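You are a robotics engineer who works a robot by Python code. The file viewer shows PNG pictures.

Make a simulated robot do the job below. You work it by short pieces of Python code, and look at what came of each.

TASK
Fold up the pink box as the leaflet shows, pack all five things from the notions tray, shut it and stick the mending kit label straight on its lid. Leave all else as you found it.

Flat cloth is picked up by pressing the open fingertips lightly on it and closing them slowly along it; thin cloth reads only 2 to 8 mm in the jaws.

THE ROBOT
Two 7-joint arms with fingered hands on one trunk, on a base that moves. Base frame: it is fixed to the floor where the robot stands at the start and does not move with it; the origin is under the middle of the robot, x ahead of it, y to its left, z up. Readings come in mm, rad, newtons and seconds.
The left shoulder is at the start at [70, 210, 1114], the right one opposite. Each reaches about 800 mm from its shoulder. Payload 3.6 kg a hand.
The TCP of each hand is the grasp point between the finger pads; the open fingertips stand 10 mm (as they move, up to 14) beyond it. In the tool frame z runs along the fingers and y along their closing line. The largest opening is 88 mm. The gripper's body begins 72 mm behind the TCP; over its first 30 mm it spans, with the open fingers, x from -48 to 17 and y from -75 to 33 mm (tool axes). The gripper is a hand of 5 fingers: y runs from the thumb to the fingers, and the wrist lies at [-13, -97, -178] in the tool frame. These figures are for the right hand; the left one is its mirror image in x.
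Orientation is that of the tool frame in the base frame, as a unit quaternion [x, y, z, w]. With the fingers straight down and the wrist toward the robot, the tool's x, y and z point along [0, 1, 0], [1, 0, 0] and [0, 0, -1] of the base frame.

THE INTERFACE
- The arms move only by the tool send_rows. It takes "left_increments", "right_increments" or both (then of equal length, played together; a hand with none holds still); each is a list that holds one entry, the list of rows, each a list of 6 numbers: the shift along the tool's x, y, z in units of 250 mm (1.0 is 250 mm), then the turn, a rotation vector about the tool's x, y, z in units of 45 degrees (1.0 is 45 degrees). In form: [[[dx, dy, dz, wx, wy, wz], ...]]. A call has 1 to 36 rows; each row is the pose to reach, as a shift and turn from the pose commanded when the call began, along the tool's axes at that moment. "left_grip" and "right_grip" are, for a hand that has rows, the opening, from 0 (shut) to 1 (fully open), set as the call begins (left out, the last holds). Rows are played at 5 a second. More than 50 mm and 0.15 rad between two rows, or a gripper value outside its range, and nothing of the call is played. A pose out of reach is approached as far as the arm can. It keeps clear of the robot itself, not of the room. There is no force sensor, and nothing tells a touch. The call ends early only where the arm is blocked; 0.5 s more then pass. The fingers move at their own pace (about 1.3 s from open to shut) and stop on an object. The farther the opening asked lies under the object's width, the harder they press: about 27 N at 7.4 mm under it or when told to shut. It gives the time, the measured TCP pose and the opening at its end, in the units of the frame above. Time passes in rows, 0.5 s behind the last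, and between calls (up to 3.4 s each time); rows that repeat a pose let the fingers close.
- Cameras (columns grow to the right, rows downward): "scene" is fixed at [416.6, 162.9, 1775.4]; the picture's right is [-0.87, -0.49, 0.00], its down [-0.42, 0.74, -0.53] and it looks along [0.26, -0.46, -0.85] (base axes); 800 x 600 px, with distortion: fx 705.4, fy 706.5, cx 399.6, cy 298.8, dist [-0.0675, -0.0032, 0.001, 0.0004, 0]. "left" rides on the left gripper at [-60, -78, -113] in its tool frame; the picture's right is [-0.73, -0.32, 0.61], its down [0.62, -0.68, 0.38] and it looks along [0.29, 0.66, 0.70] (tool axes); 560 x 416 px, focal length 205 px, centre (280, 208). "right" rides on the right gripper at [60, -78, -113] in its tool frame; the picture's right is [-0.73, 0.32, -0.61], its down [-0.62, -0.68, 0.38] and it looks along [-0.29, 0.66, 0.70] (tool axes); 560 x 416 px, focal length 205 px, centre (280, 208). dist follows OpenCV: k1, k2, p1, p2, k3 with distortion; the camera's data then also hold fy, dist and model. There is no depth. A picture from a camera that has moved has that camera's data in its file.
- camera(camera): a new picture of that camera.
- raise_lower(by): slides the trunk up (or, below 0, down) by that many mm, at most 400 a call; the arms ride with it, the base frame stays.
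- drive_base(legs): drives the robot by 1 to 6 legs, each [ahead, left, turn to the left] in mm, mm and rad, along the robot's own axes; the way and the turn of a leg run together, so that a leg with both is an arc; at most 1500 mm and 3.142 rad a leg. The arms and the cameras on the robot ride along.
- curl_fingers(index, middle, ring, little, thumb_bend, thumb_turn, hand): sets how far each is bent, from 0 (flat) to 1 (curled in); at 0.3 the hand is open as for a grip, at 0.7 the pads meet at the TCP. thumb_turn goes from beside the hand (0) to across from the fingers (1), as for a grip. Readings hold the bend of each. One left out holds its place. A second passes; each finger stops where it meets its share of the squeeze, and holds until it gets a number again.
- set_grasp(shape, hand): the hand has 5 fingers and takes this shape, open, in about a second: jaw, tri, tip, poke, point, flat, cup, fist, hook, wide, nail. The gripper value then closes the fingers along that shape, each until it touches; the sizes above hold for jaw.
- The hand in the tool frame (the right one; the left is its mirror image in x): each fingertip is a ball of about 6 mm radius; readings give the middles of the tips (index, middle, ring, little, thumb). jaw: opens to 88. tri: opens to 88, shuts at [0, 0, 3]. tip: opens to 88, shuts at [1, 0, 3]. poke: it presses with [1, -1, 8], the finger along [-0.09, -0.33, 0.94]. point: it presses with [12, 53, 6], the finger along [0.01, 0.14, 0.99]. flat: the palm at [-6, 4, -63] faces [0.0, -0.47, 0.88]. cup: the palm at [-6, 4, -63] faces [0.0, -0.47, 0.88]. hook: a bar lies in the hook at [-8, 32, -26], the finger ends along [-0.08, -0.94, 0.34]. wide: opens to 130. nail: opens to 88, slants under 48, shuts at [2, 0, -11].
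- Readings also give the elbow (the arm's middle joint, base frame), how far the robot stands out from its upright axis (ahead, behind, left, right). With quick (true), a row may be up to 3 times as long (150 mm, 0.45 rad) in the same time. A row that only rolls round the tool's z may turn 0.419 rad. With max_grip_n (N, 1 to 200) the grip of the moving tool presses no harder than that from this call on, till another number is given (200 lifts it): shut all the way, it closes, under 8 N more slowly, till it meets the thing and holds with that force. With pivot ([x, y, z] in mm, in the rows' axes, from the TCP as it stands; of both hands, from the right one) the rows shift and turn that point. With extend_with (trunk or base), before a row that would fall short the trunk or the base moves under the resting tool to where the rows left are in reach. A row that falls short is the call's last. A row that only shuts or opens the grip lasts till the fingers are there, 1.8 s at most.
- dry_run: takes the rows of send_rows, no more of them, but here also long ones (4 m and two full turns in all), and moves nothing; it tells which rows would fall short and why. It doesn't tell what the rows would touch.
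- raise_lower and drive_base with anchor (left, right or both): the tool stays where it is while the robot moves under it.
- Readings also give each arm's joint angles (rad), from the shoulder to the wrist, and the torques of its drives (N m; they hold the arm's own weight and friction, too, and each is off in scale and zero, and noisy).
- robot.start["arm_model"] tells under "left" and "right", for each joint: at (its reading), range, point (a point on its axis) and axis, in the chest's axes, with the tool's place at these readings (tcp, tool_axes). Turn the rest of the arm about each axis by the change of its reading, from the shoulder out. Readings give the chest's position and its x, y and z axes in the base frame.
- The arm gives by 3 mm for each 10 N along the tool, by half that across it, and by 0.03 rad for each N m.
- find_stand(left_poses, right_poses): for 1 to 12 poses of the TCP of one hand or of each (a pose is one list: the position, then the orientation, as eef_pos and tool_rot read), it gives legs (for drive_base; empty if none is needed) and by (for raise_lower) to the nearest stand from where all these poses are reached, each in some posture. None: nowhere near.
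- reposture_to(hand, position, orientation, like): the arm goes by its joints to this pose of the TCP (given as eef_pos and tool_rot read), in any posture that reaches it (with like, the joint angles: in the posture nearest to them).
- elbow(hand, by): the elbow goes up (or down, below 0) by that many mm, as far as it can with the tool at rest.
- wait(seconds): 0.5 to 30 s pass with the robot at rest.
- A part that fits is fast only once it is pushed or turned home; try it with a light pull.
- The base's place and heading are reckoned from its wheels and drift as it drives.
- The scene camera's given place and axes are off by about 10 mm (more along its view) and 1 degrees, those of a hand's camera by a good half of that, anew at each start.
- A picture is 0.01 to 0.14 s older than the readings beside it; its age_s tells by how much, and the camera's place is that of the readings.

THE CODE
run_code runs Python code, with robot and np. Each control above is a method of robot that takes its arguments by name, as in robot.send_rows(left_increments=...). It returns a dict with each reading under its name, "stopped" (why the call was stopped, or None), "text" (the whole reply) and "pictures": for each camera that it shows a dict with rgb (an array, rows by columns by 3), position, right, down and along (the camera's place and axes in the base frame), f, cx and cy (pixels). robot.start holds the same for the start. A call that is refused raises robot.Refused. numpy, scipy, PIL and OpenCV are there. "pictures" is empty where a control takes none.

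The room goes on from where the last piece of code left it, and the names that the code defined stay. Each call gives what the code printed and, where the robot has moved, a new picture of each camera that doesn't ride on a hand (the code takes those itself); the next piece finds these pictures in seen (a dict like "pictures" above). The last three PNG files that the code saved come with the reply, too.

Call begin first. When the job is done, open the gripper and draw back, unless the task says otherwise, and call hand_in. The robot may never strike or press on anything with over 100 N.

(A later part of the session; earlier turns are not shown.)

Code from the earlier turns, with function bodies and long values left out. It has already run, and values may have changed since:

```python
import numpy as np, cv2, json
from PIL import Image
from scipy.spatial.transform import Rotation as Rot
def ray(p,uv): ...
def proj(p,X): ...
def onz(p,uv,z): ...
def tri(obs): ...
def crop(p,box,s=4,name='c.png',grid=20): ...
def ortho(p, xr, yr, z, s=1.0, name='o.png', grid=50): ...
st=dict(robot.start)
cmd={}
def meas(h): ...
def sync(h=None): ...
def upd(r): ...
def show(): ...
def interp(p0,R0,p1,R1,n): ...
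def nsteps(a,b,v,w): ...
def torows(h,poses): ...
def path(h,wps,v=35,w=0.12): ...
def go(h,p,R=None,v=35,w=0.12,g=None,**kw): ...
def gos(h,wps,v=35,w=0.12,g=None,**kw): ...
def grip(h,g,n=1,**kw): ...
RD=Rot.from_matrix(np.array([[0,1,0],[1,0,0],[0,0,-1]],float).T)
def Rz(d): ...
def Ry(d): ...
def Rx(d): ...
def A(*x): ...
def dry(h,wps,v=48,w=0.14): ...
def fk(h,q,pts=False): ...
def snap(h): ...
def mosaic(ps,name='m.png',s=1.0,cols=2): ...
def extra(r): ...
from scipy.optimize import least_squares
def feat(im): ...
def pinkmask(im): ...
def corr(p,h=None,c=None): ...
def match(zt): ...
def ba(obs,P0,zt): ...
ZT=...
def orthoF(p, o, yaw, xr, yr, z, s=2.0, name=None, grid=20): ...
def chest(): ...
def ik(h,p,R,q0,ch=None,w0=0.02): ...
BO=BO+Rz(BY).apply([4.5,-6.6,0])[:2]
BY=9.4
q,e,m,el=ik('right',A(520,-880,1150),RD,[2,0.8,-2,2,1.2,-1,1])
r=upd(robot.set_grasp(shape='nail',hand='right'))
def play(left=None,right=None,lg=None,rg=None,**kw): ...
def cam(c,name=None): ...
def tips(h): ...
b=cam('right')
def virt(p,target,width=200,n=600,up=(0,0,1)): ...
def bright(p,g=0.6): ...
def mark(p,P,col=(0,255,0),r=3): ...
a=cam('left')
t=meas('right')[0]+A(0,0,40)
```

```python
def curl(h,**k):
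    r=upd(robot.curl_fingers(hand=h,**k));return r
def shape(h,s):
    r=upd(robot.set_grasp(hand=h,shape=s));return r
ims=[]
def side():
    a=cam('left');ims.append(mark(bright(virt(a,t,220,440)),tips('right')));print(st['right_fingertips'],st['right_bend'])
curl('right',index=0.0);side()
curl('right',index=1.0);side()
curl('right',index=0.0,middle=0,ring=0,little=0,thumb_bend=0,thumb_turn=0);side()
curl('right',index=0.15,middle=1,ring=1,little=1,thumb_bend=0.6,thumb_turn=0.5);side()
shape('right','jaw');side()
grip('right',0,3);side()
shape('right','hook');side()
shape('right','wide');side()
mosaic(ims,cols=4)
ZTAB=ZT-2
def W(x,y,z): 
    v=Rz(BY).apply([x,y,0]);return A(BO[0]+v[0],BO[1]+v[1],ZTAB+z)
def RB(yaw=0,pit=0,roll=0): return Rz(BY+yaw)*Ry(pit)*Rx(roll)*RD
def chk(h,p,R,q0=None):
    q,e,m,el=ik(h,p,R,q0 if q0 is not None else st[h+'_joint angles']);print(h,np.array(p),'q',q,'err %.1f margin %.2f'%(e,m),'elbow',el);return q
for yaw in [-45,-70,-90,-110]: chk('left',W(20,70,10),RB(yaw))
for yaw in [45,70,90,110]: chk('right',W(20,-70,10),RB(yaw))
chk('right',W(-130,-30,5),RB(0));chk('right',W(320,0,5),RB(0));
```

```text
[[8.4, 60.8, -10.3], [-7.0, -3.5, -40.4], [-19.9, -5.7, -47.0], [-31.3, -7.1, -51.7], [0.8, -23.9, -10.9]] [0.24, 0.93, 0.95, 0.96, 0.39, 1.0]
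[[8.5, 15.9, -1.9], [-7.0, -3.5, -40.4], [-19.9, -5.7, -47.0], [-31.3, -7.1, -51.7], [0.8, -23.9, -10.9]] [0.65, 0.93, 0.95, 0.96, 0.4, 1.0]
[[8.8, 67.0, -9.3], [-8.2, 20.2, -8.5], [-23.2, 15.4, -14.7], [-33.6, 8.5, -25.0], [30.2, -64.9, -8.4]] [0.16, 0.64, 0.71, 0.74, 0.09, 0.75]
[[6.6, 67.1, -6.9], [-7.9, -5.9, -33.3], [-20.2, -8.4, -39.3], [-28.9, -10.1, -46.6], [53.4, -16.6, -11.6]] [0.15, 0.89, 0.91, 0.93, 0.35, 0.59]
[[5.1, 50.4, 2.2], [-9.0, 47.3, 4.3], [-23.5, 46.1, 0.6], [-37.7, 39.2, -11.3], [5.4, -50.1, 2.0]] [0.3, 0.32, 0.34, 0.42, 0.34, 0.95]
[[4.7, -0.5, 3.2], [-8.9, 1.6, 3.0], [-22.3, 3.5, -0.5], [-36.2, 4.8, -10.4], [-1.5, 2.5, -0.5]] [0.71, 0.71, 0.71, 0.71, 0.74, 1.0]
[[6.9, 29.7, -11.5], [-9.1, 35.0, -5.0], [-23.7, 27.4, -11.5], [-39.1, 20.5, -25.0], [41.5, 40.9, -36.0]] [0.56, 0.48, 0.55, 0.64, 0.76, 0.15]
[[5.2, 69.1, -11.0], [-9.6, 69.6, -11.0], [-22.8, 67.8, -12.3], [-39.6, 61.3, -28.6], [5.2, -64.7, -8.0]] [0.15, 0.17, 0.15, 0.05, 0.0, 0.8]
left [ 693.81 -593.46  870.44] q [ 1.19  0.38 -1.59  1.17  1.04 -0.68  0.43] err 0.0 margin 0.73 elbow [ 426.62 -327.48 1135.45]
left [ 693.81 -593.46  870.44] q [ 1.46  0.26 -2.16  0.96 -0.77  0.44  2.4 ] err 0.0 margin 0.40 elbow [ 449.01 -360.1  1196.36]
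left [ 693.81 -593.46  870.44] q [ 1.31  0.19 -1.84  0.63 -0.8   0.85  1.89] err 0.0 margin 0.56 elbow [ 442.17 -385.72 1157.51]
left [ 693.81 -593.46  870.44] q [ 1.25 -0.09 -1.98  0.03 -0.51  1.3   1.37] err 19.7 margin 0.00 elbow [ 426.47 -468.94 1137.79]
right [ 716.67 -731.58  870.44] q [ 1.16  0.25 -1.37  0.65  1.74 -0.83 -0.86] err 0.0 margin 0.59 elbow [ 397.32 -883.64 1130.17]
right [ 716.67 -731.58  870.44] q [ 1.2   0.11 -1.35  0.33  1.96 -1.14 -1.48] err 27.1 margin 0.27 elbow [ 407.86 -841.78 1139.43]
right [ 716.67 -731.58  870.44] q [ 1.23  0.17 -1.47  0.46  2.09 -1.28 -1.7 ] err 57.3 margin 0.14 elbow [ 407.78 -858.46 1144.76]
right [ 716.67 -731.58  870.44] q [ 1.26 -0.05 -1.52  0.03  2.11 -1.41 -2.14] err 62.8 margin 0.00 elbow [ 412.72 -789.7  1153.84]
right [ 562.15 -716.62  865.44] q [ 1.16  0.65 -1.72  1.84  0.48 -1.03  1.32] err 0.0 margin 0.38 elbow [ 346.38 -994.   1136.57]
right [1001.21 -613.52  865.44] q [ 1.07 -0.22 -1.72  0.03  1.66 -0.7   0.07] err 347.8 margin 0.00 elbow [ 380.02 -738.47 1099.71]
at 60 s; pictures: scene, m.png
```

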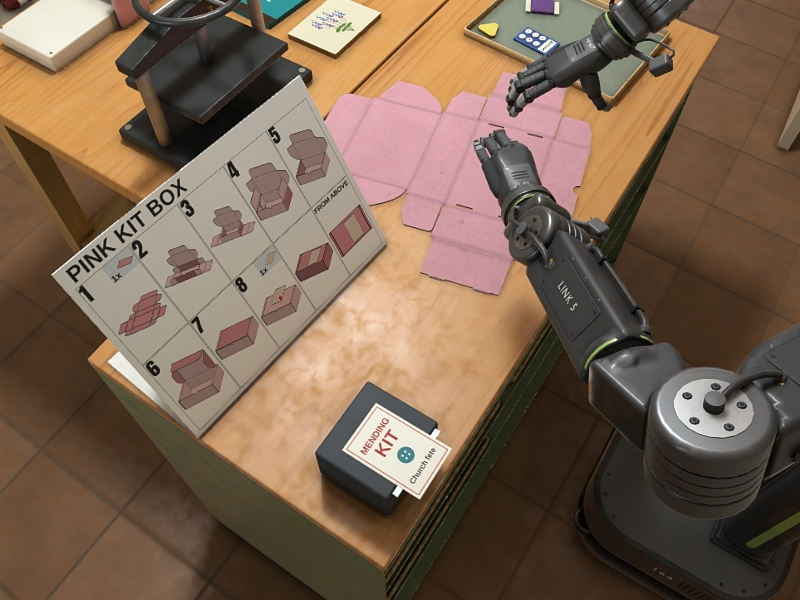

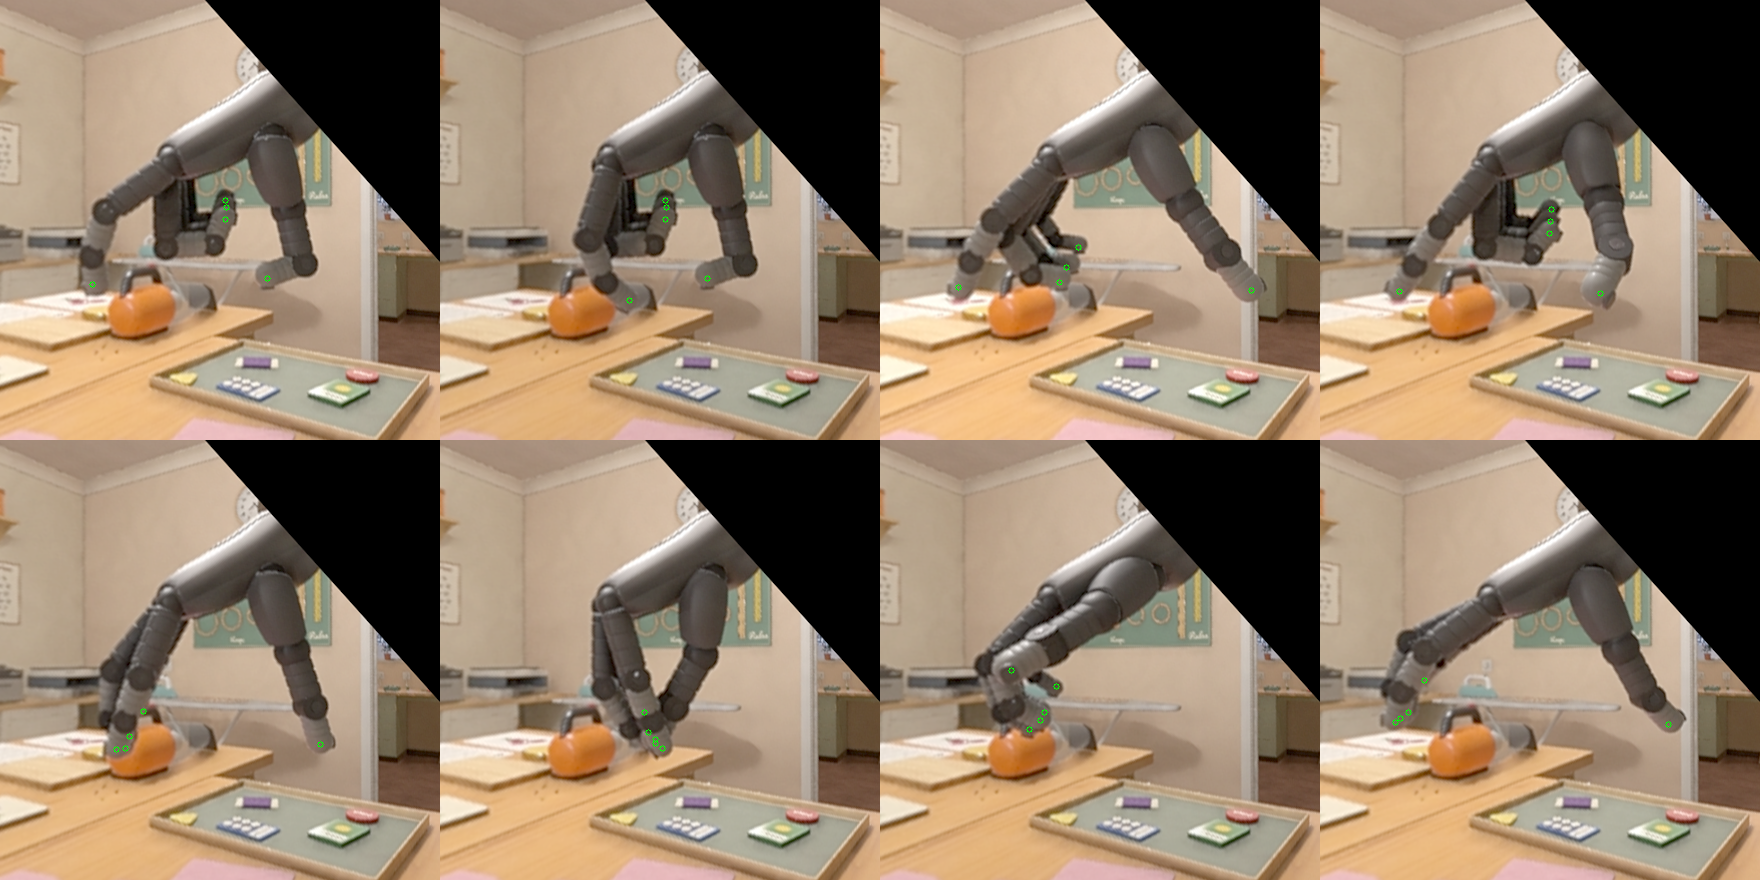

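```python
shape('right','jaw')
play(left=path('left',[(A(520,-430,1100),Rz(-20)*RD)]),right=path('right',[(A(520,-880,1100),Rz(15)*RD)]))
r=upd(robot.drive_base(legs=[[100,-22,0]]));print(extra(r),r['stopped'],r['robot x, y, heading'])
upd(robot.raise_lower(by=-40));sync()
def mir(P): return [(x,-y) for x,y in P]
PAN={}
def addp(n,par,hp,ax,poly): PAN[n]=(par,A(hp[0],hp[1],0),A(*ax),np.array([(x,y,0) for x,y in poly],float))
addp('base',None,(0,0),(0,1,0),[(-69.3,-108),(-69.3,108),(69.3,108),(69.3,-108)])
addp('front','base',(-69.3,0),(0,1,0),[(-69.3,-105),(-139,-105),(-139,-10),(-129,0),(-139,10),(-139,105),(-69.3,105)])
addp('back','base',(69.3,0),(0,-1,0),[(69.3,-105),(139.5,-105),(139.5,105),(69.3,105)])
addp('lid','back',(139.5,0),(0,-1,0),[(139.5,-97.5),(273,-97.5),(273,97.5),(139.5,97.5)])
addp('tuck','lid',(273,0),(0,-1,0),[(273,-93.5),(320,-93.5),(331,-88),(336,-77),(336,77),(331,88),(320,93.5),(273,93.5)])
for s,f in [('L',lambda P:P),('R',mir)]:
    g=1 if s=='L' else -1
    addp('ef'+s,'front',(0,105*g),(g,0,0),f([(-72.5,105),(-72.5,171),(-121,171),(-134,147),(-137,105)]))
    addp('eb'+s,'back',(0,105*g),(g,0,0),f([(72.5,105),(72.5,171),(120,171),(133,147),(136,105)]))
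    addp('dust'+s,'lid',(0,97.5*g),(g,0,0),f([(141,97.5),(145,113),(155,128),(170,142),(188,153),(205,157.5),(247,157.5),(265,97.5)]))
    addp('side'+s,'base',(0,108*g),(g,0,0),f([(-70,108),(-70,179),(70,179),(70,108)]))
    addp('sp'+s,'side'+s,(0,179*g),(g,0,0),f([(-66.5,179),(-66.5,185.5),(66.5,185.5),(66.5,179)]))
    addp('in'+s,'sp'+s,(0,185.5*g),(g,0,0),f([(-66.5,185.5),(-63.5,252.5),(-49,252.5),(-48,255.5),(-26,255.5),(-25,252.5),(25,252.5),(26,255.5),(48,255.5),(49,252.5),(63.5,252.5),(66.5,185.5)]))
ANG={n:0. for n in PAN}
def ptf(n,ang=None):
    ang=ang or ANG;par,hp,ax,poly=PAN[n]
    if par is None: return np.eye(3),np.zeros(3)
    Rp,tp=ptf(par,ang);R=Rot.from_rotvec(ax*np.radians(ang[n])).as_matrix()
    return Rp@R,Rp@(hp-R@hp)+tp
def BP(n,pts,ang=None):
    R,t=ptf(n,ang);pts=np.atleast_2d(np.array(pts,float))
    if pts.shape[1]==2: pts=np.c_[pts,np.zeros(len(pts))]
    return pts@R.T+t+A(0,0,1.5)
def WW(P): 
    return Rz(BY).apply(np.array(P,float))+A(BO[0],BO[1],ZTAB)
def toB(P): return Rz(-BY).apply(np.array(P,float)-A(BO[0],BO[1],ZTAB))
def overlay(p,ang=None,col=(0,255,0),names=None):
    q=dict(p);im=p['rgb'].copy()
    for n in (names or PAN):
        P=WW(BP(n,PAN[n][3],ang))
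        if (((P-p['position'])@p['along'])<5).any(): continue
        uv=proj(p,P)
        if np.abs(uv).max()>1e4: continue
        cv2.polylines(im,[np.round(uv*16).astype(np.int32)],True,col,1,cv2.LINE_AA,4)
    q['rgb']=cv2.addWeighted(im,0.6,p['rgb'],0.4,0);return q
a=cam('left');b=cam('right');show()
ims=[ortho(x,(440,1040),(-1250,-380),ZT,1.05,None) for x in (overlay(a),overlay(b))]
mosaic(ims)
```

```text
[] None [160.4, -630.3, -0.066]
left [ 617.1 -457.2 1059.1] err [0. 0. 0.] rot [0. 0. 0.] w 87.9 q [ 2.    1.21 -1.91  2.34  1.21 -1.1   0.95]
right [ 615.9 -910.8 1060.8] err [0. 0. 0.] rot [0. 0. 0.] w 81.6 q [ 1.92  1.3  -1.84  2.19  1.31 -1.03  0.65]
at 66 s; pictures: scene, m.png
```

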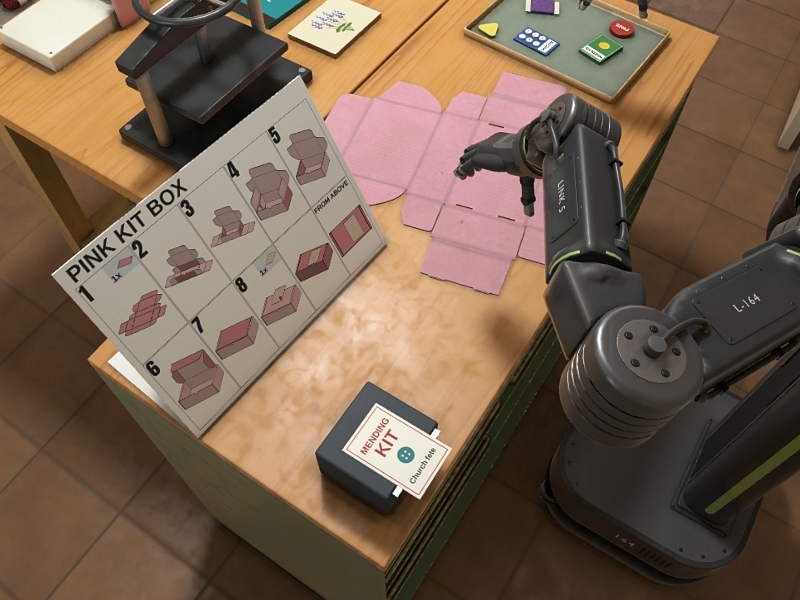

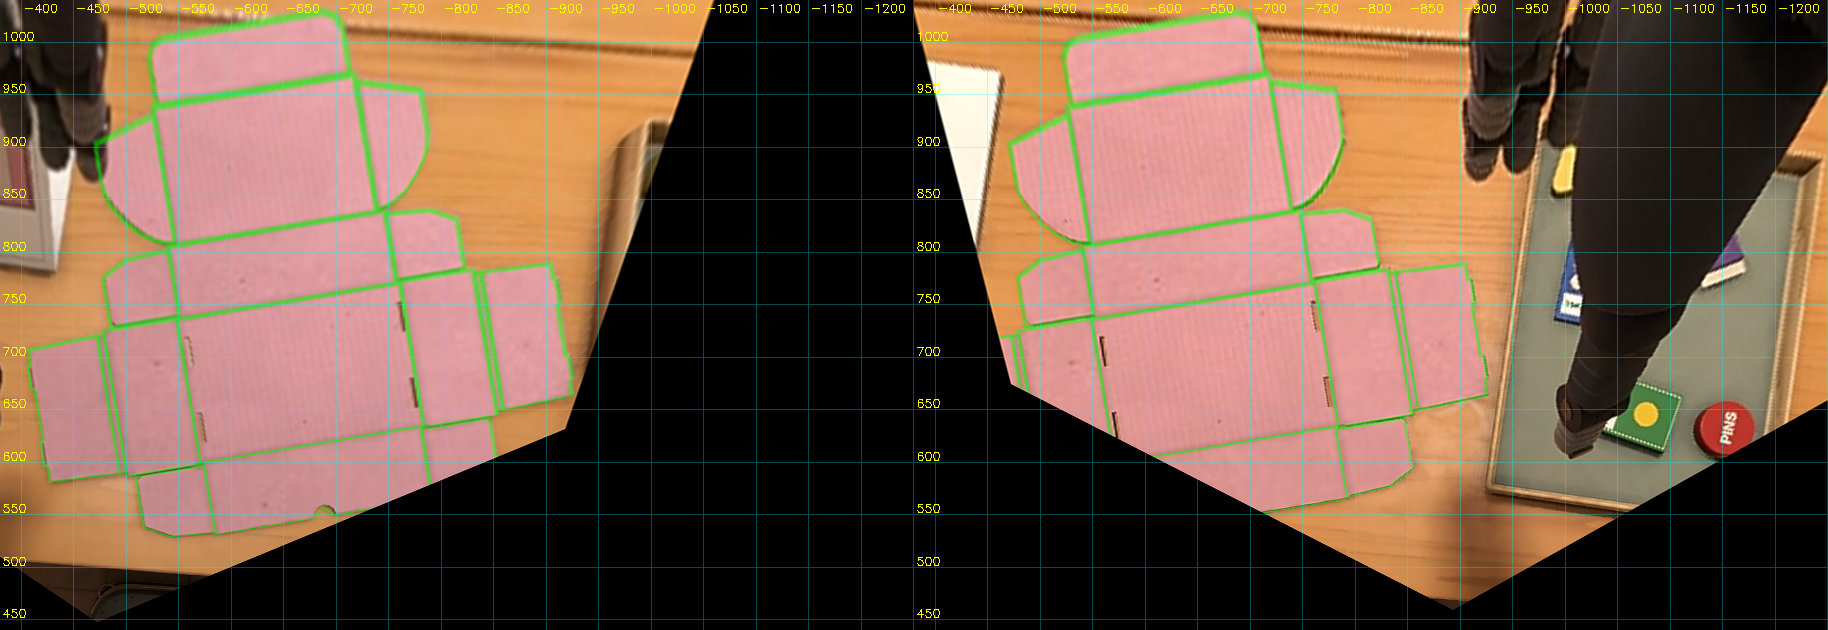

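```python
def wrench(h):
    q=np.array(st[h+'_joint angles']);pos,Rm,P,Ax=fk(h,q,True);c,C=chest()
    J=np.r_[np.cross(Ax,pos-P).T/1000,Ax.T]
    return J,np.array(st[h+'_joint torques']),C
def force(h,t0):
    J,t,C=wrench(h)
    F=np.linalg.lstsq(J[:3].T,-(t-t0),rcond=None)[0]
    return C@F
def tq(h): return np.array(st[h+'_joint torques'])
go('right',A(600,-900,1060),Rz(15)*RD,g=1)
Rl=RB(-25,1)
gos('left',[(W(0,20,80),Rl),(W(0,20,25),Rl)],g=1);show()
t0=tq('left')
for z in [19,16,14,12,10,8,6]:
    go('left',W(0,20,z),Rl)
    p,R=meas('left');F=force('left',t0)
    print(z,'err',p-cmd['left'][0],'F',F,'tipz',tips('left')[:,2]-6-ZTAB,np.array(st['left_fingertips'])[[0,1,4]].ravel())
    if F[2]>10: break
```

```text
left [ 680.9 -649.5  885.1] err [-1.34 -3.45 -0.34] rot [ 0.02 -0.02 -0.09] w 87.9 q [ 1.54  0.41 -1.97  1.81  0.75 -1.05  1.53]
right [ 599.7 -898.5 1058.4] err [-0.3  1.5 -1.6] rot [-0.07 -0.09  0.11] w 81.6 q [ 1.92  1.31 -1.82  2.26  1.29 -1.07  0.72]
19 err [-1.44 -1.55 -0.54] F [ 1.7  -1.81 -2.29] tipz [ 8.91  8.52 11.51 27.64 12.02] [ -4.7  49.3   2.7   8.7  49.1   3.1  -0.3 -50.2   1.3]
16 err [ 0.16 -1.15  0.36] F [ 0.67 -0.27 -0.51] tipz [ 6.81  6.42  9.41 25.54  9.92] [ -4.7  49.3   2.7   8.7  49.1   3.1  -0.3 -50.2   1.3]
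14 err [ 0.06 -0.95 -0.04] F [ 2.61 -1.82 -2.61] tipz [ 4.41  4.02  7.01 23.14  7.52] [ -4.7  49.3   2.7   8.7  49.1   3.1  -0.3 -50.2   1.3]
12 err [ 0.36 -0.75  1.46] F [ 1.48 -2.53 -0.41] tipz [ 3.91  3.52  6.51 22.64  7.02] [ -4.7  49.3   2.7   8.7  49.1   3.1  -0.3 -50.2   1.3]
10 err [-1.84 -0.15  1.96] F [ 0.78 -1.73  3.81] tipz [ 2.76  2.37  5.36 21.48  5.16] [ -4.7  49.3   2.7   8.7  49.1   3.1  -0.3 -50.2   1.3]
8 err [-1.64 -0.05  3.66] F [ 0.89 -0.27  7.67] tipz [ 2.82  2.42  5.41 21.51  4.5 ] [ -4.7  49.3   2.7   8.7  49.1   3.1  -0.3 -50.2   1.3]
6 err [ 0.56 -1.15  5.86] F [ 0.76 -2.01  9.47] tipz [ 3.35  2.97  6.   22.12  4.35] [ -4.7  49.3   2.7   8.7  49.1   3.1  -0.3 -50.2   1.3]
at 77 s; pictures: scene
```

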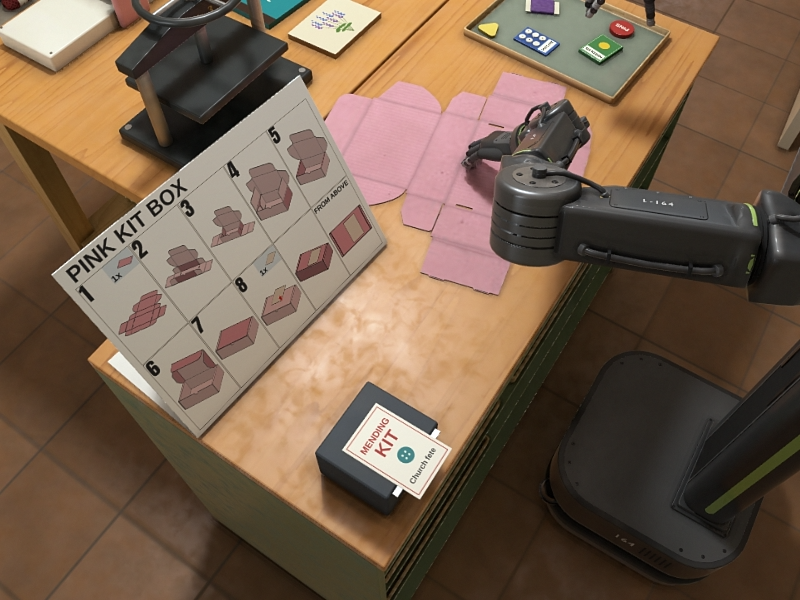

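```python
ZTAB=861.0
wps=[]
BO0=BO.copy();BY0=BY;pl=toB(cmd['left'][0])
for s in np.linspace(0,1,5)[1:]:
    BO=BO0+(A(598,-645)-BO0)*s;BY=BY0+(-3.8-BY0)*s
    wps.append((WW(pl),RB(-25,0)))
gos('left',wps,v=10,w=0.04);show();print(force('left',t0))
go('right',A(570,-800,1040),Rz(15)*Ry(10)*RD)
b=cam('right');a=cam('left')
mosaic([overlay(a),overlay(b)],s=1.6)
```

```text
left [ 601.6 -626.8  871.7] err [ 2.27 -1.76  5.26] rot [-0.44 -1.06  0.24] w 81.3 q [ 1.48  0.56 -2.05  2.11  0.48 -1.04  1.54]
right [ 600.5 -898.1 1058.7] err [ 0.5  1.9 -1.3] rot [ 0.09 -0.07  0.11] w 81.6 q [ 1.91  1.31 -1.83  2.27  1.26 -1.05  0.72]
[ 8.49 -3.49  8.22]
at 84 s; pictures: scene, m.png
```

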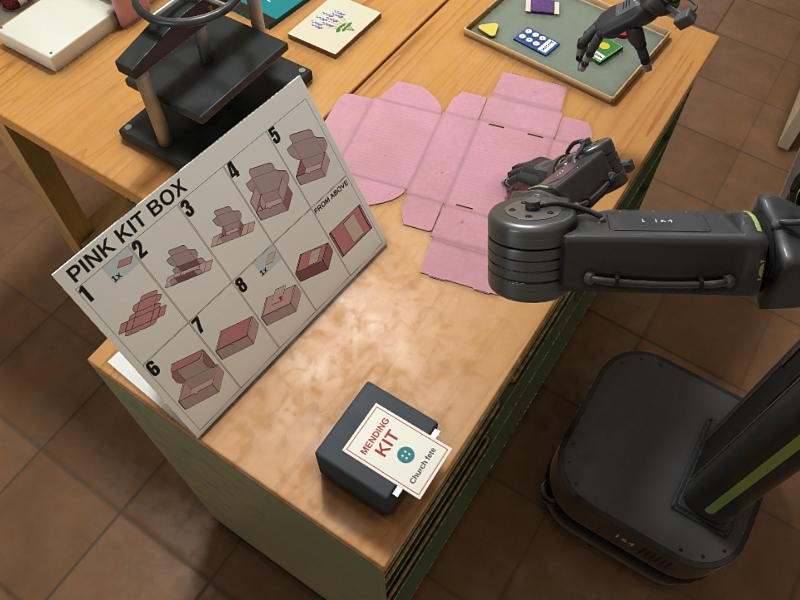

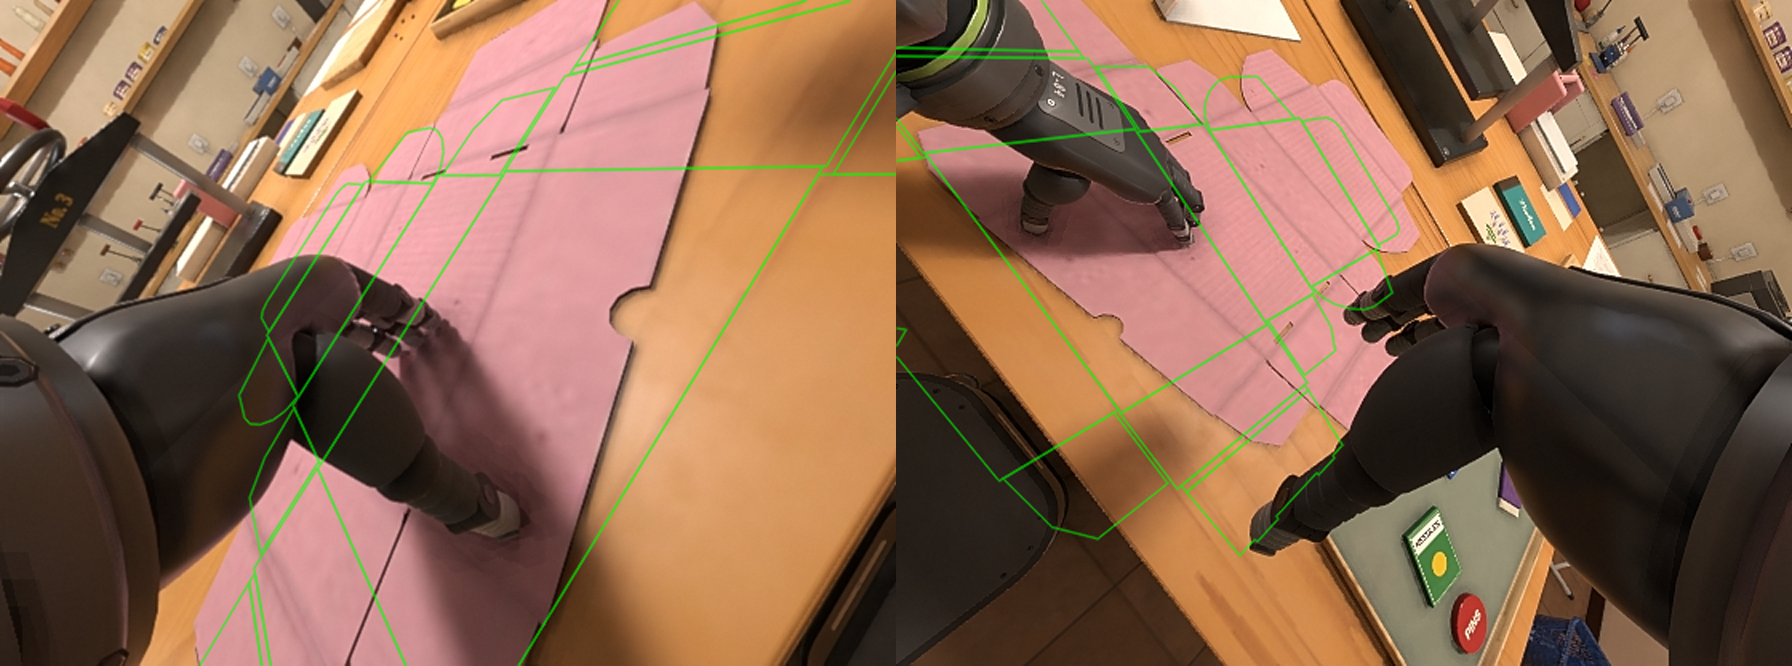

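```python
BO=BO0.copy();BY=BY0
p=cmd['left'][0];go('left',p+A(0,0,40));sync('left')
go('left',cmd['left'][0],g=1)
Rl=RB(-72,-0.5)
gos('left',[(W(20,55,45),Rl),(W(20,55,20),Rl)]);show();t0l=tq('left')
go('left',W(20,55,5),Rl,v=5);show();print(force('left',t0l))
shape('right','nail');grip('right',0.4,6);curl('right',index=1.0);upd(robot.wait(seconds=1));print(st['right_fingertips'])
def tp(h,i): return np.array(st[h+'_fingertips'][i],float)
def at(P,R,tip): return (np.array(P,float)-R.apply(tip),R)
TH=tp('right',4)
Rr_=RB(0)
gos('right',[at(W(-158,-55,80),Rr_,TH),at(W(-158,-55,20),Rr_,TH)]);show()
def probe(h,P,R,tip,zs,fmax=3.0,emax=2.5):
    t0=tq(h);e0=meas(h)[0]-cmd[h][0]
    for z in zs:
        go(h,*at(W(P[0],P[1],z),R,tip))
        p,Rm=meas(h);F=force(h,t0);e=p-cmd[h][0]-e0
        print(z,'err',e,'F',F,'tip',toB(p+Rm.apply(tip)))
        if e[2]>emax: break
probe('right',(-158,-55),Rr_,TH,[13,11,9,8,7,6,5,4,3])
print(st['right_fingertips'])
b=cam('right');a=cam('left')
mosaic([overlay(a),overlay(b)],s=1.6)
```

```text
left [ 696.6 -608.   881.8] err [0.34 0.26 0.8 ] rot [-0.06 -0.13 -0.11] w 87.9 q [ 1.65  0.54 -2.19  1.64  1.55 -0.34  0.08]
right [ 570.5 -798.9 1038.2] err [ 0.5  1.1 -1.8] rot [ 0.04 -0.18  0.09] w 81.6 q [ 1.88  0.96 -1.83  2.32  1.27 -1.21  1.1 ]
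left [ 697.6 -609.   868.5] err [ 1.34 -0.74  2.5 ] rot [-0.64 -0.63 -0.22] w 81.0 q [ 1.62  0.54 -2.19  1.62  1.52 -0.31  0.09]
right [ 569.9 -798.9 1039.7] err [-0.1  1.1 -0.3] rot [ 0.02 -0.18 -0.07] w 81.6 q [ 1.88  0.96 -1.83  2.31  1.27 -1.21  1.09]
[ 1.2  -1.54  7.76]
[[3.4, -5.1, -49.0], [-6.8, -2.8, -38.8], [-21.2, -6.5, -45.6], [-30.9, -6.4, -52.5], [0.6, -24.6, -11.9]]
left [ 696.  -609.7  870.9] err [-0.26 -1.44  4.9 ] rot [-0.67 -0.52 -0.33] w 79.2 q [ 1.64  0.53 -2.2   1.62  1.53 -0.3   0.09]
right [ 564.4 -740.2  868.7] err [ 1.42  2.23 -0.4 ] rot [ 0.    0.   -0.07] w 27.3 q [ 1.42  0.7  -2.04  2.25  0.41 -1.21  1.68]
13 err [-0.7 -1.7 -1.2] F [ 0.66  0.51 -0.45] tip [-157.2   -54.57   11.4 ]
11 err [-0.9 -0.7 -0.2] F [-1.12 -1.65  1.42] tip [-157.27  -53.55   10.33]
9 err [-1.8 -1.2  0.1] F [ 1.41  0.57 -1.  ] tip [-158.24  -53.89    8.63]
8 err [-2.1 -1.7  0.1] F [-1.11 -1.71  1.59] tip [-158.62  -54.34    7.63]
7 err [-1.2 -0.3  0.8] F [-0.61 -1.44  0.73] tip [-157.47  -53.11    7.4 ]
6 err [-1.1 -1.   0.2] F [ 0.36 -0.08 -0.33] tip [-157.48  -53.81    5.8 ]
5 err [-1.1 -1.   1.1] F [-1.28 -2.05  3.7 ] tip [-157.48  -53.81    5.7 ]
4 err [-1.2 -1.   1.8] F [-1.79 -2.05  5.1 ] tip [-157.58  -53.8     5.4 ]
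3 err [-1.4 -0.7  3.2] F [-2.11  0.02  6.56] tip [-157.71  -53.45    5.84]
[[4.5, -4.8, -49.0], [-6.8, -2.8, -38.8], [-21.2, -6.5, -45.6], [-30.9, -6.4, -52.5], [0.4, -23.8, -12.0]]
at 105 s; pictures: scene, m.png
```

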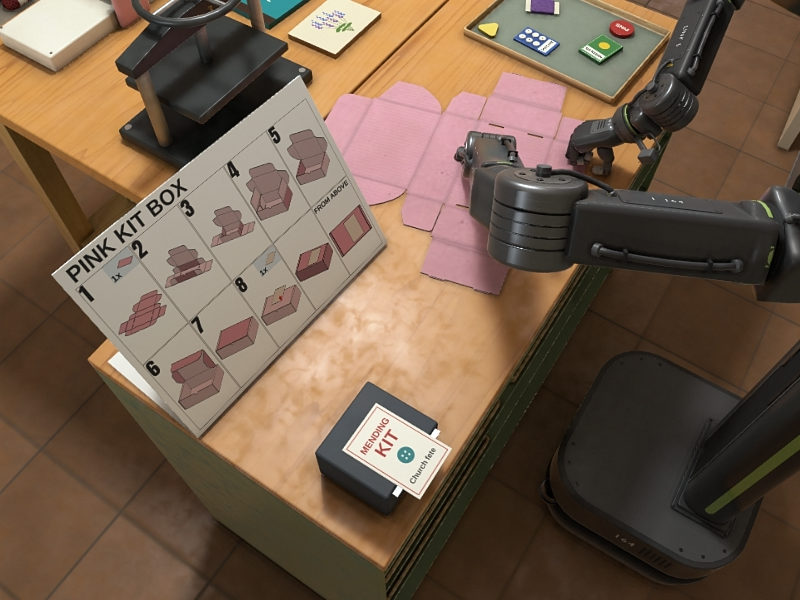

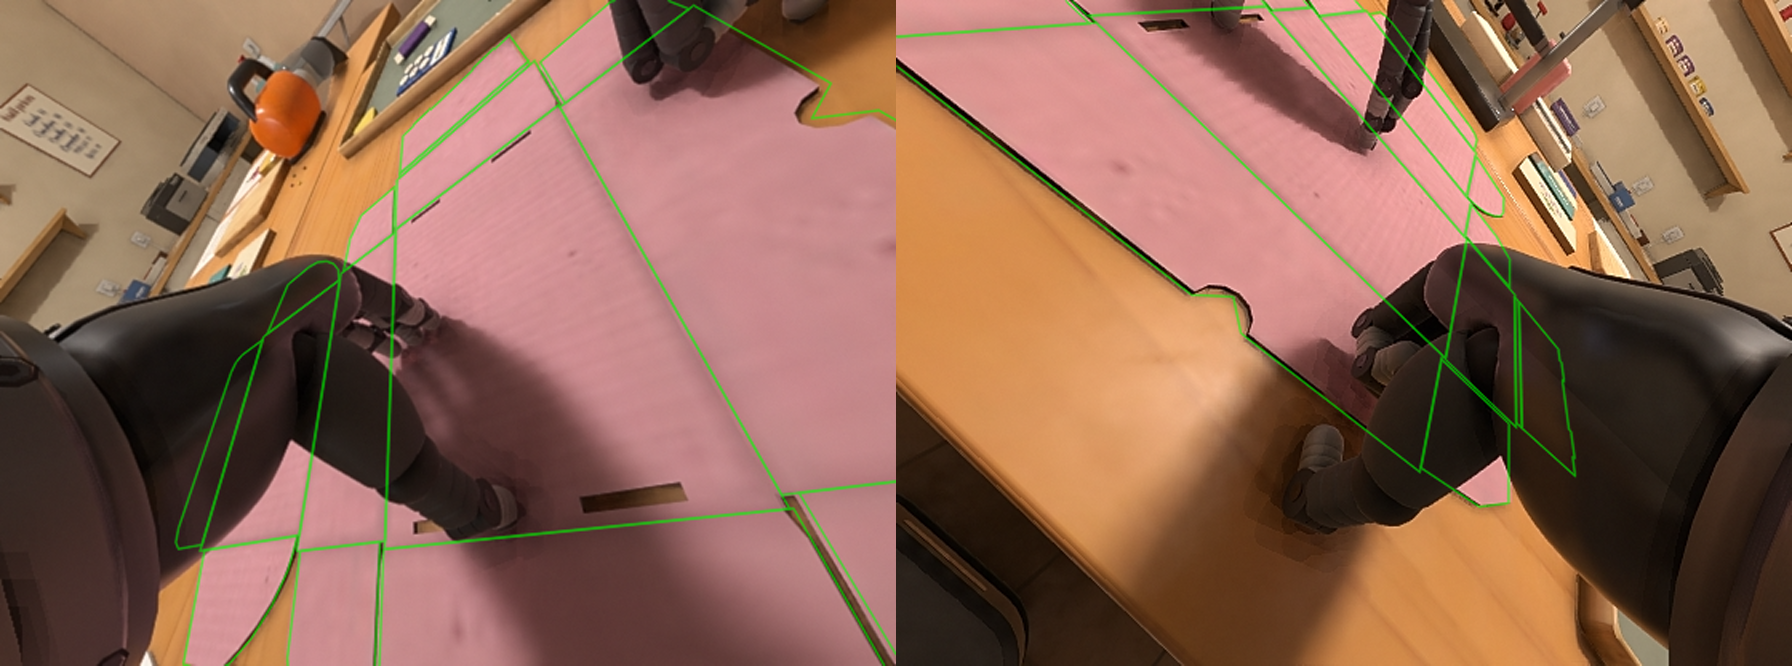

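```python
go('right',*at(W(-158,-55,4.5),Rr_,TH));t0r=tq('right')
ims=[]
for X in [-148,-143,-138,-133]:
    go('right',*at(W(X,-55,4.5),Rr_,TH),v=3)
    print(X,toB(tips('right')[4]),force('right',t0r),st['right_fingertips'][4])
    b=cam('right');ims.append(overlay(bright(virt(b,W(-135,-40,0),110,450)),names=['front','base']))
mosaic(ims,cols=4)
```

```text
-148 [-148.21  -53.46    3.97] [-3.47 -1.86  3.15] [1.1, -24.1, -11.2]
-143 [-143.76  -53.96    5.1 ] [-5.12 -2.52  4.45] [1.1, -24.1, -11.2]
-138 [-141.54  -53.94    6.25] [-7.37 -2.77  2.57] [0.3, -26.2, -12.9]
-133 [-137.2   -53.56    6.08] [-10.01  -4.23   4.9 ] [0.3, -26.2, -12.9]
at 112 s; pictures: scene, m.png
```

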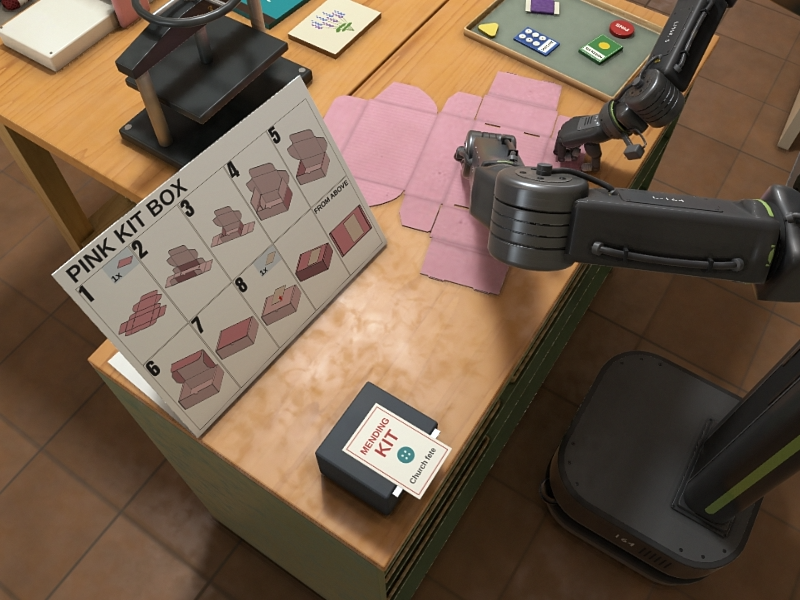

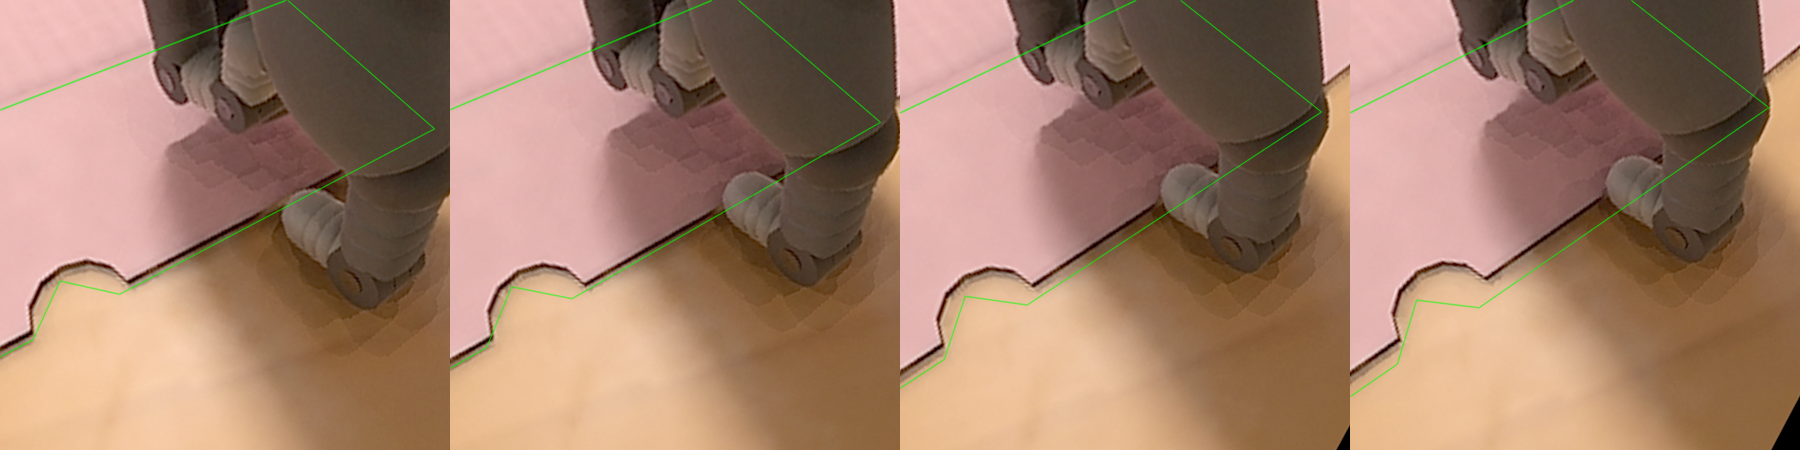

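```python
ims=[]
for X,Z in [(-133,8),(-133,12),(-132.5,16),(-131,21)]:
    go('right',*at(W(X,-55,Z),Rr_,TH),v=2)
    print(X,toB(tips('right')[4]),force('right',t0r),st['right_fingertips'][4])
    b=cam('right');ims.append(overlay(bright(virt(b,W(-135,-40,0),110,450)),names=['front','base']))
mosaic(ims,cols=4)
```

```text
-133 [-137.64  -54.17    6.55] [-4.63 -1.44 -2.26] [-0.2, -26.8, -10.9]
-133 [-136.32  -54.92    8.76] [-2.91 -2.95 -3.73] [-0.2, -26.8, -10.9]
-132.5 [-134.86  -52.61   11.82] [-2.61 -1.17 -5.85] [1.1, -26.5, -10.8]
-131 [-129.63  -53.48   19.57] [-1.6  -0.69 -3.3 ] [1.6, -24.1, -12.3]
at 119 s; pictures: scene, m.png
```

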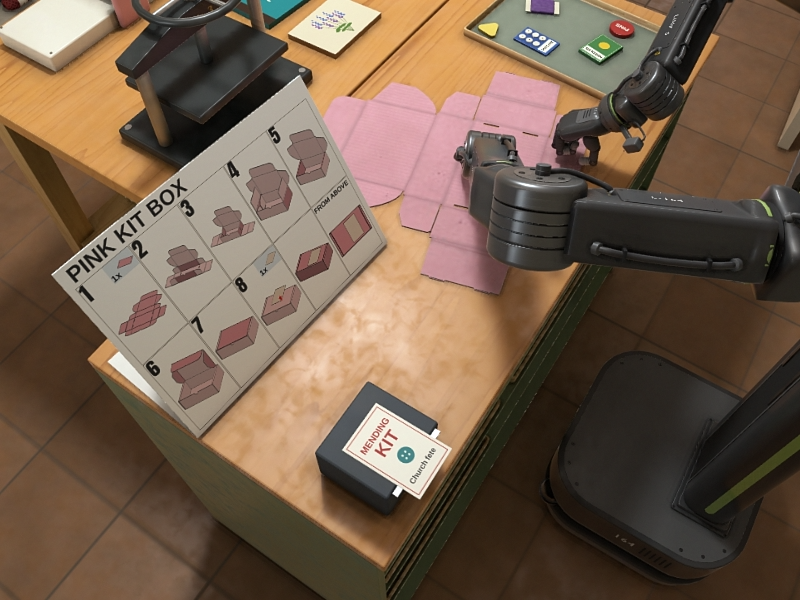

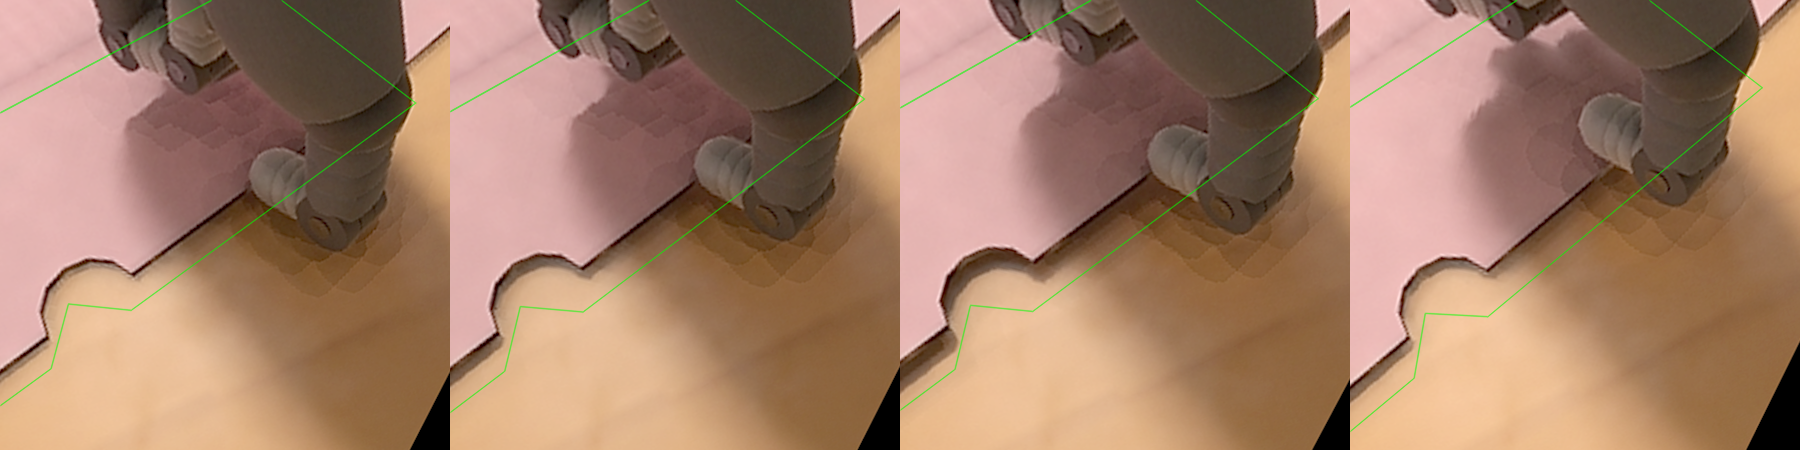

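```python
gos('right',[at(W(-160,-55,25),Rr_,TH)])
def edge_samples(ang,step=6):
    out=[]
    for n,(par,hp,ax,poly) in PAN.items():
        m=len(poly)
        for i in range(m):
            a,b=poly[i],poly[(i+1)%m];L=np.linalg.norm(b-a)
            if L<8: continue
            mid=(a+b)/2;d=(b-a)/L;skip=False
            for k,(p2,h2,a2,po2) in PAN.items():
                if (k==n and p2) or p2==n:
                    if abs(abs(d@a2)-1)<1e-3 and np.linalg.norm(np.cross(mid-h2,a2))<1:
                        if k!=n or abs(ang[k])<25: skip=True
            if skip: continue
            for t in (np.arange(int(L/step)+1)+.5)/(int(L/step)+1): out.append((n,a+(b-a)*t,d))
    return out
from matplotlib.path import Path as MPath
def visible(P,owner,c,ang):
    vis=np.ones(len(P),bool);D=P-c
    for n in PAN:
        R,t=ptf(n,ang);t=t+A(0,0,1.5);nrm=R[:,2]
        den=D@nrm;s=((t-c)@nrm)/np.where(np.abs(den)<1e-9,1e-9,den)
        Q=(c+D*s[:,None]-t)@R
        hit=(s>0)&((1-s)*np.linalg.norm(D,axis=1)>5)&(owner!=n)
        if hit.any(): vis&=~(hit&MPath(PAN[n][3][:,:2]).contains_points(Q[:,:2]))
    return vis
from scipy.ndimage import map_coordinates
def fit(ps,names=(),pose=True,rng=(10,6,4,3,2),verbose=True,use=None):
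    global BO,BY
    names=list(names)
    pre=[]
    for p in ps:
        f=cv2.GaussianBlur(p['rgb'].astype(np.float32),(0,0),0.8)
        pk=((f[...,2]>0.55*f[...,0])&(f[...,0]>1.13*f[...,1])&(f[...,0]>60)&(f[...,2]>0.85*f[...,1])).astype(np.float32)
        dark=cv2.morphologyEx(((f[...,0]-f[...,1]<18)&(f[...,0]<130)).astype(np.uint8),cv2.MORPH_OPEN,np.ones((4,4),np.uint8))
        dark=cv2.dilate(dark,np.ones((7,7),np.uint8))
        lg=np.log(f+15)
        pre.append((lg,pk,dark))
    for rg in rng:
        E=edge_samples(ANG);E=[e for e in E if use is None or e[0] in use]
        own=np.array([e[0] for e in E]);P0=np.array([e[1] for e in E]);D0=np.array([e[2] for e in E])
        def pts(ang,PP):
            P=np.zeros_like(PP)
            for n in set(own): P[own==n]=BP(n,PP[own==n],ang)
            return P
        Pb=pts(ANG,P0);Pb2=pts(ANG,P0+D0);M=[]
        for p,(lg,pk,dark) in zip(ps,pre):
            Pw=WW(Pb);uv=proj(p,Pw);tn=proj(p,WW(Pb2))-uv;tn/=np.linalg.norm(tn,axis=1)[:,None]+1e-9;nr=np.c_[-tn[:,1],tn[:,0]]
            H,Wd=pk.shape
            ok=visible(Pb,own,toB(p['position']),ANG)&((Pw-p['position'])@p['along']>20)&(uv[:,0]>4)&(uv[:,0]<Wd-5)&(uv[:,1]>4)&(uv[:,1]<H-5)
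            idx=np.where(ok)[0]
            if not len(idx): M.append(None);continue
            ts=np.arange(-rg-1,rg+1.01,0.5);G=uv[idx,None,:]+nr[idx,None,:]*ts[None,:,None]
            co=[G[...,1],G[...,0]]
            v=np.stack([map_coordinates(lg[...,c],co,order=1,mode='nearest') for c in range(3)],-1)
            g=np.linalg.norm(v[:,4:]-v[:,:-4],axis=2);tt=ts[2:-2]
            pm=map_coordinates(pk,co,order=1,mode='nearest')
            g=np.minimum(g,0.5)+0.3*g*(g>0)*0.2+0.3*np.abs(pm[:,4:]-pm[:,:-4])
            k=(g*np.exp(-(tt/rg)**2/2)).argmax(1);gm=g[np.arange(len(idx)),k]
            T=uv[idx]+nr[idx]*tt[k][:,None]
            dk=map_coordinates(dark,[T[:,1],T[:,0]],order=0,mode='nearest')>0
            near=np.maximum(*[map_coordinates(pk,[T[:,1]+s*3*nr[idx,1],T[:,0]+s*3*nr[idx,0]],order=1,mode='nearest') for s in(1,-1)])>0.5
            good=(gm>0.1)&~dk&near
            M.append((idx[good],T[good],nr[idx][good],np.sqrt(np.minimum(gm[good],0.5)/0.5)))
        x0=np.r_[BO,BY,[ANG[n] for n in names]]
        def res(x):
            ang=dict(ANG);ang.update(zip(names,x[3:]));P=Rz(x[2]).apply(pts(ang,P0))+A(x[0],x[1],ZTAB)
            o=[((proj(p,P[m[0]])-m[1])*m[2]).sum(1)*m[3] for p,m in zip(ps,M) if m is not None and len(m[0])]
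            return np.concatenate(o+[(x-x0)*np.r_[[0.1 if pose else 100]*3,[0.1]*len(names)]])
        r=least_squares(res,x0,loss='cauchy',f_scale=max(0.7,rg/4),max_nfev=15)
        BO=r.x[:2].copy();BY=float(r.x[2]);ANG.update(zip(names,map(float,r.x[3:])))
    if verbose: print('fit BO',BO,'BY %.2f'%BY,{n:round(ANG[n],1) for n in names},'n',[0 if m is None else len(m[0]) for m in M],'med %.2f'%np.median(np.abs(r.fun)))
a=cam('left');b=cam('right')
fit([a,b],['front'],rng=(14,10,6,4,3,2))
mosaic([overlay(a),overlay(b)],s=1.5)
```

```text
Traceback (most recent call last):
  File "code23", line 18, in <module>
    from matplotlib.path import Path as MPath
ModuleNotFoundError: No module named 'matplotlib'
at 122 s; pictures: scene
```

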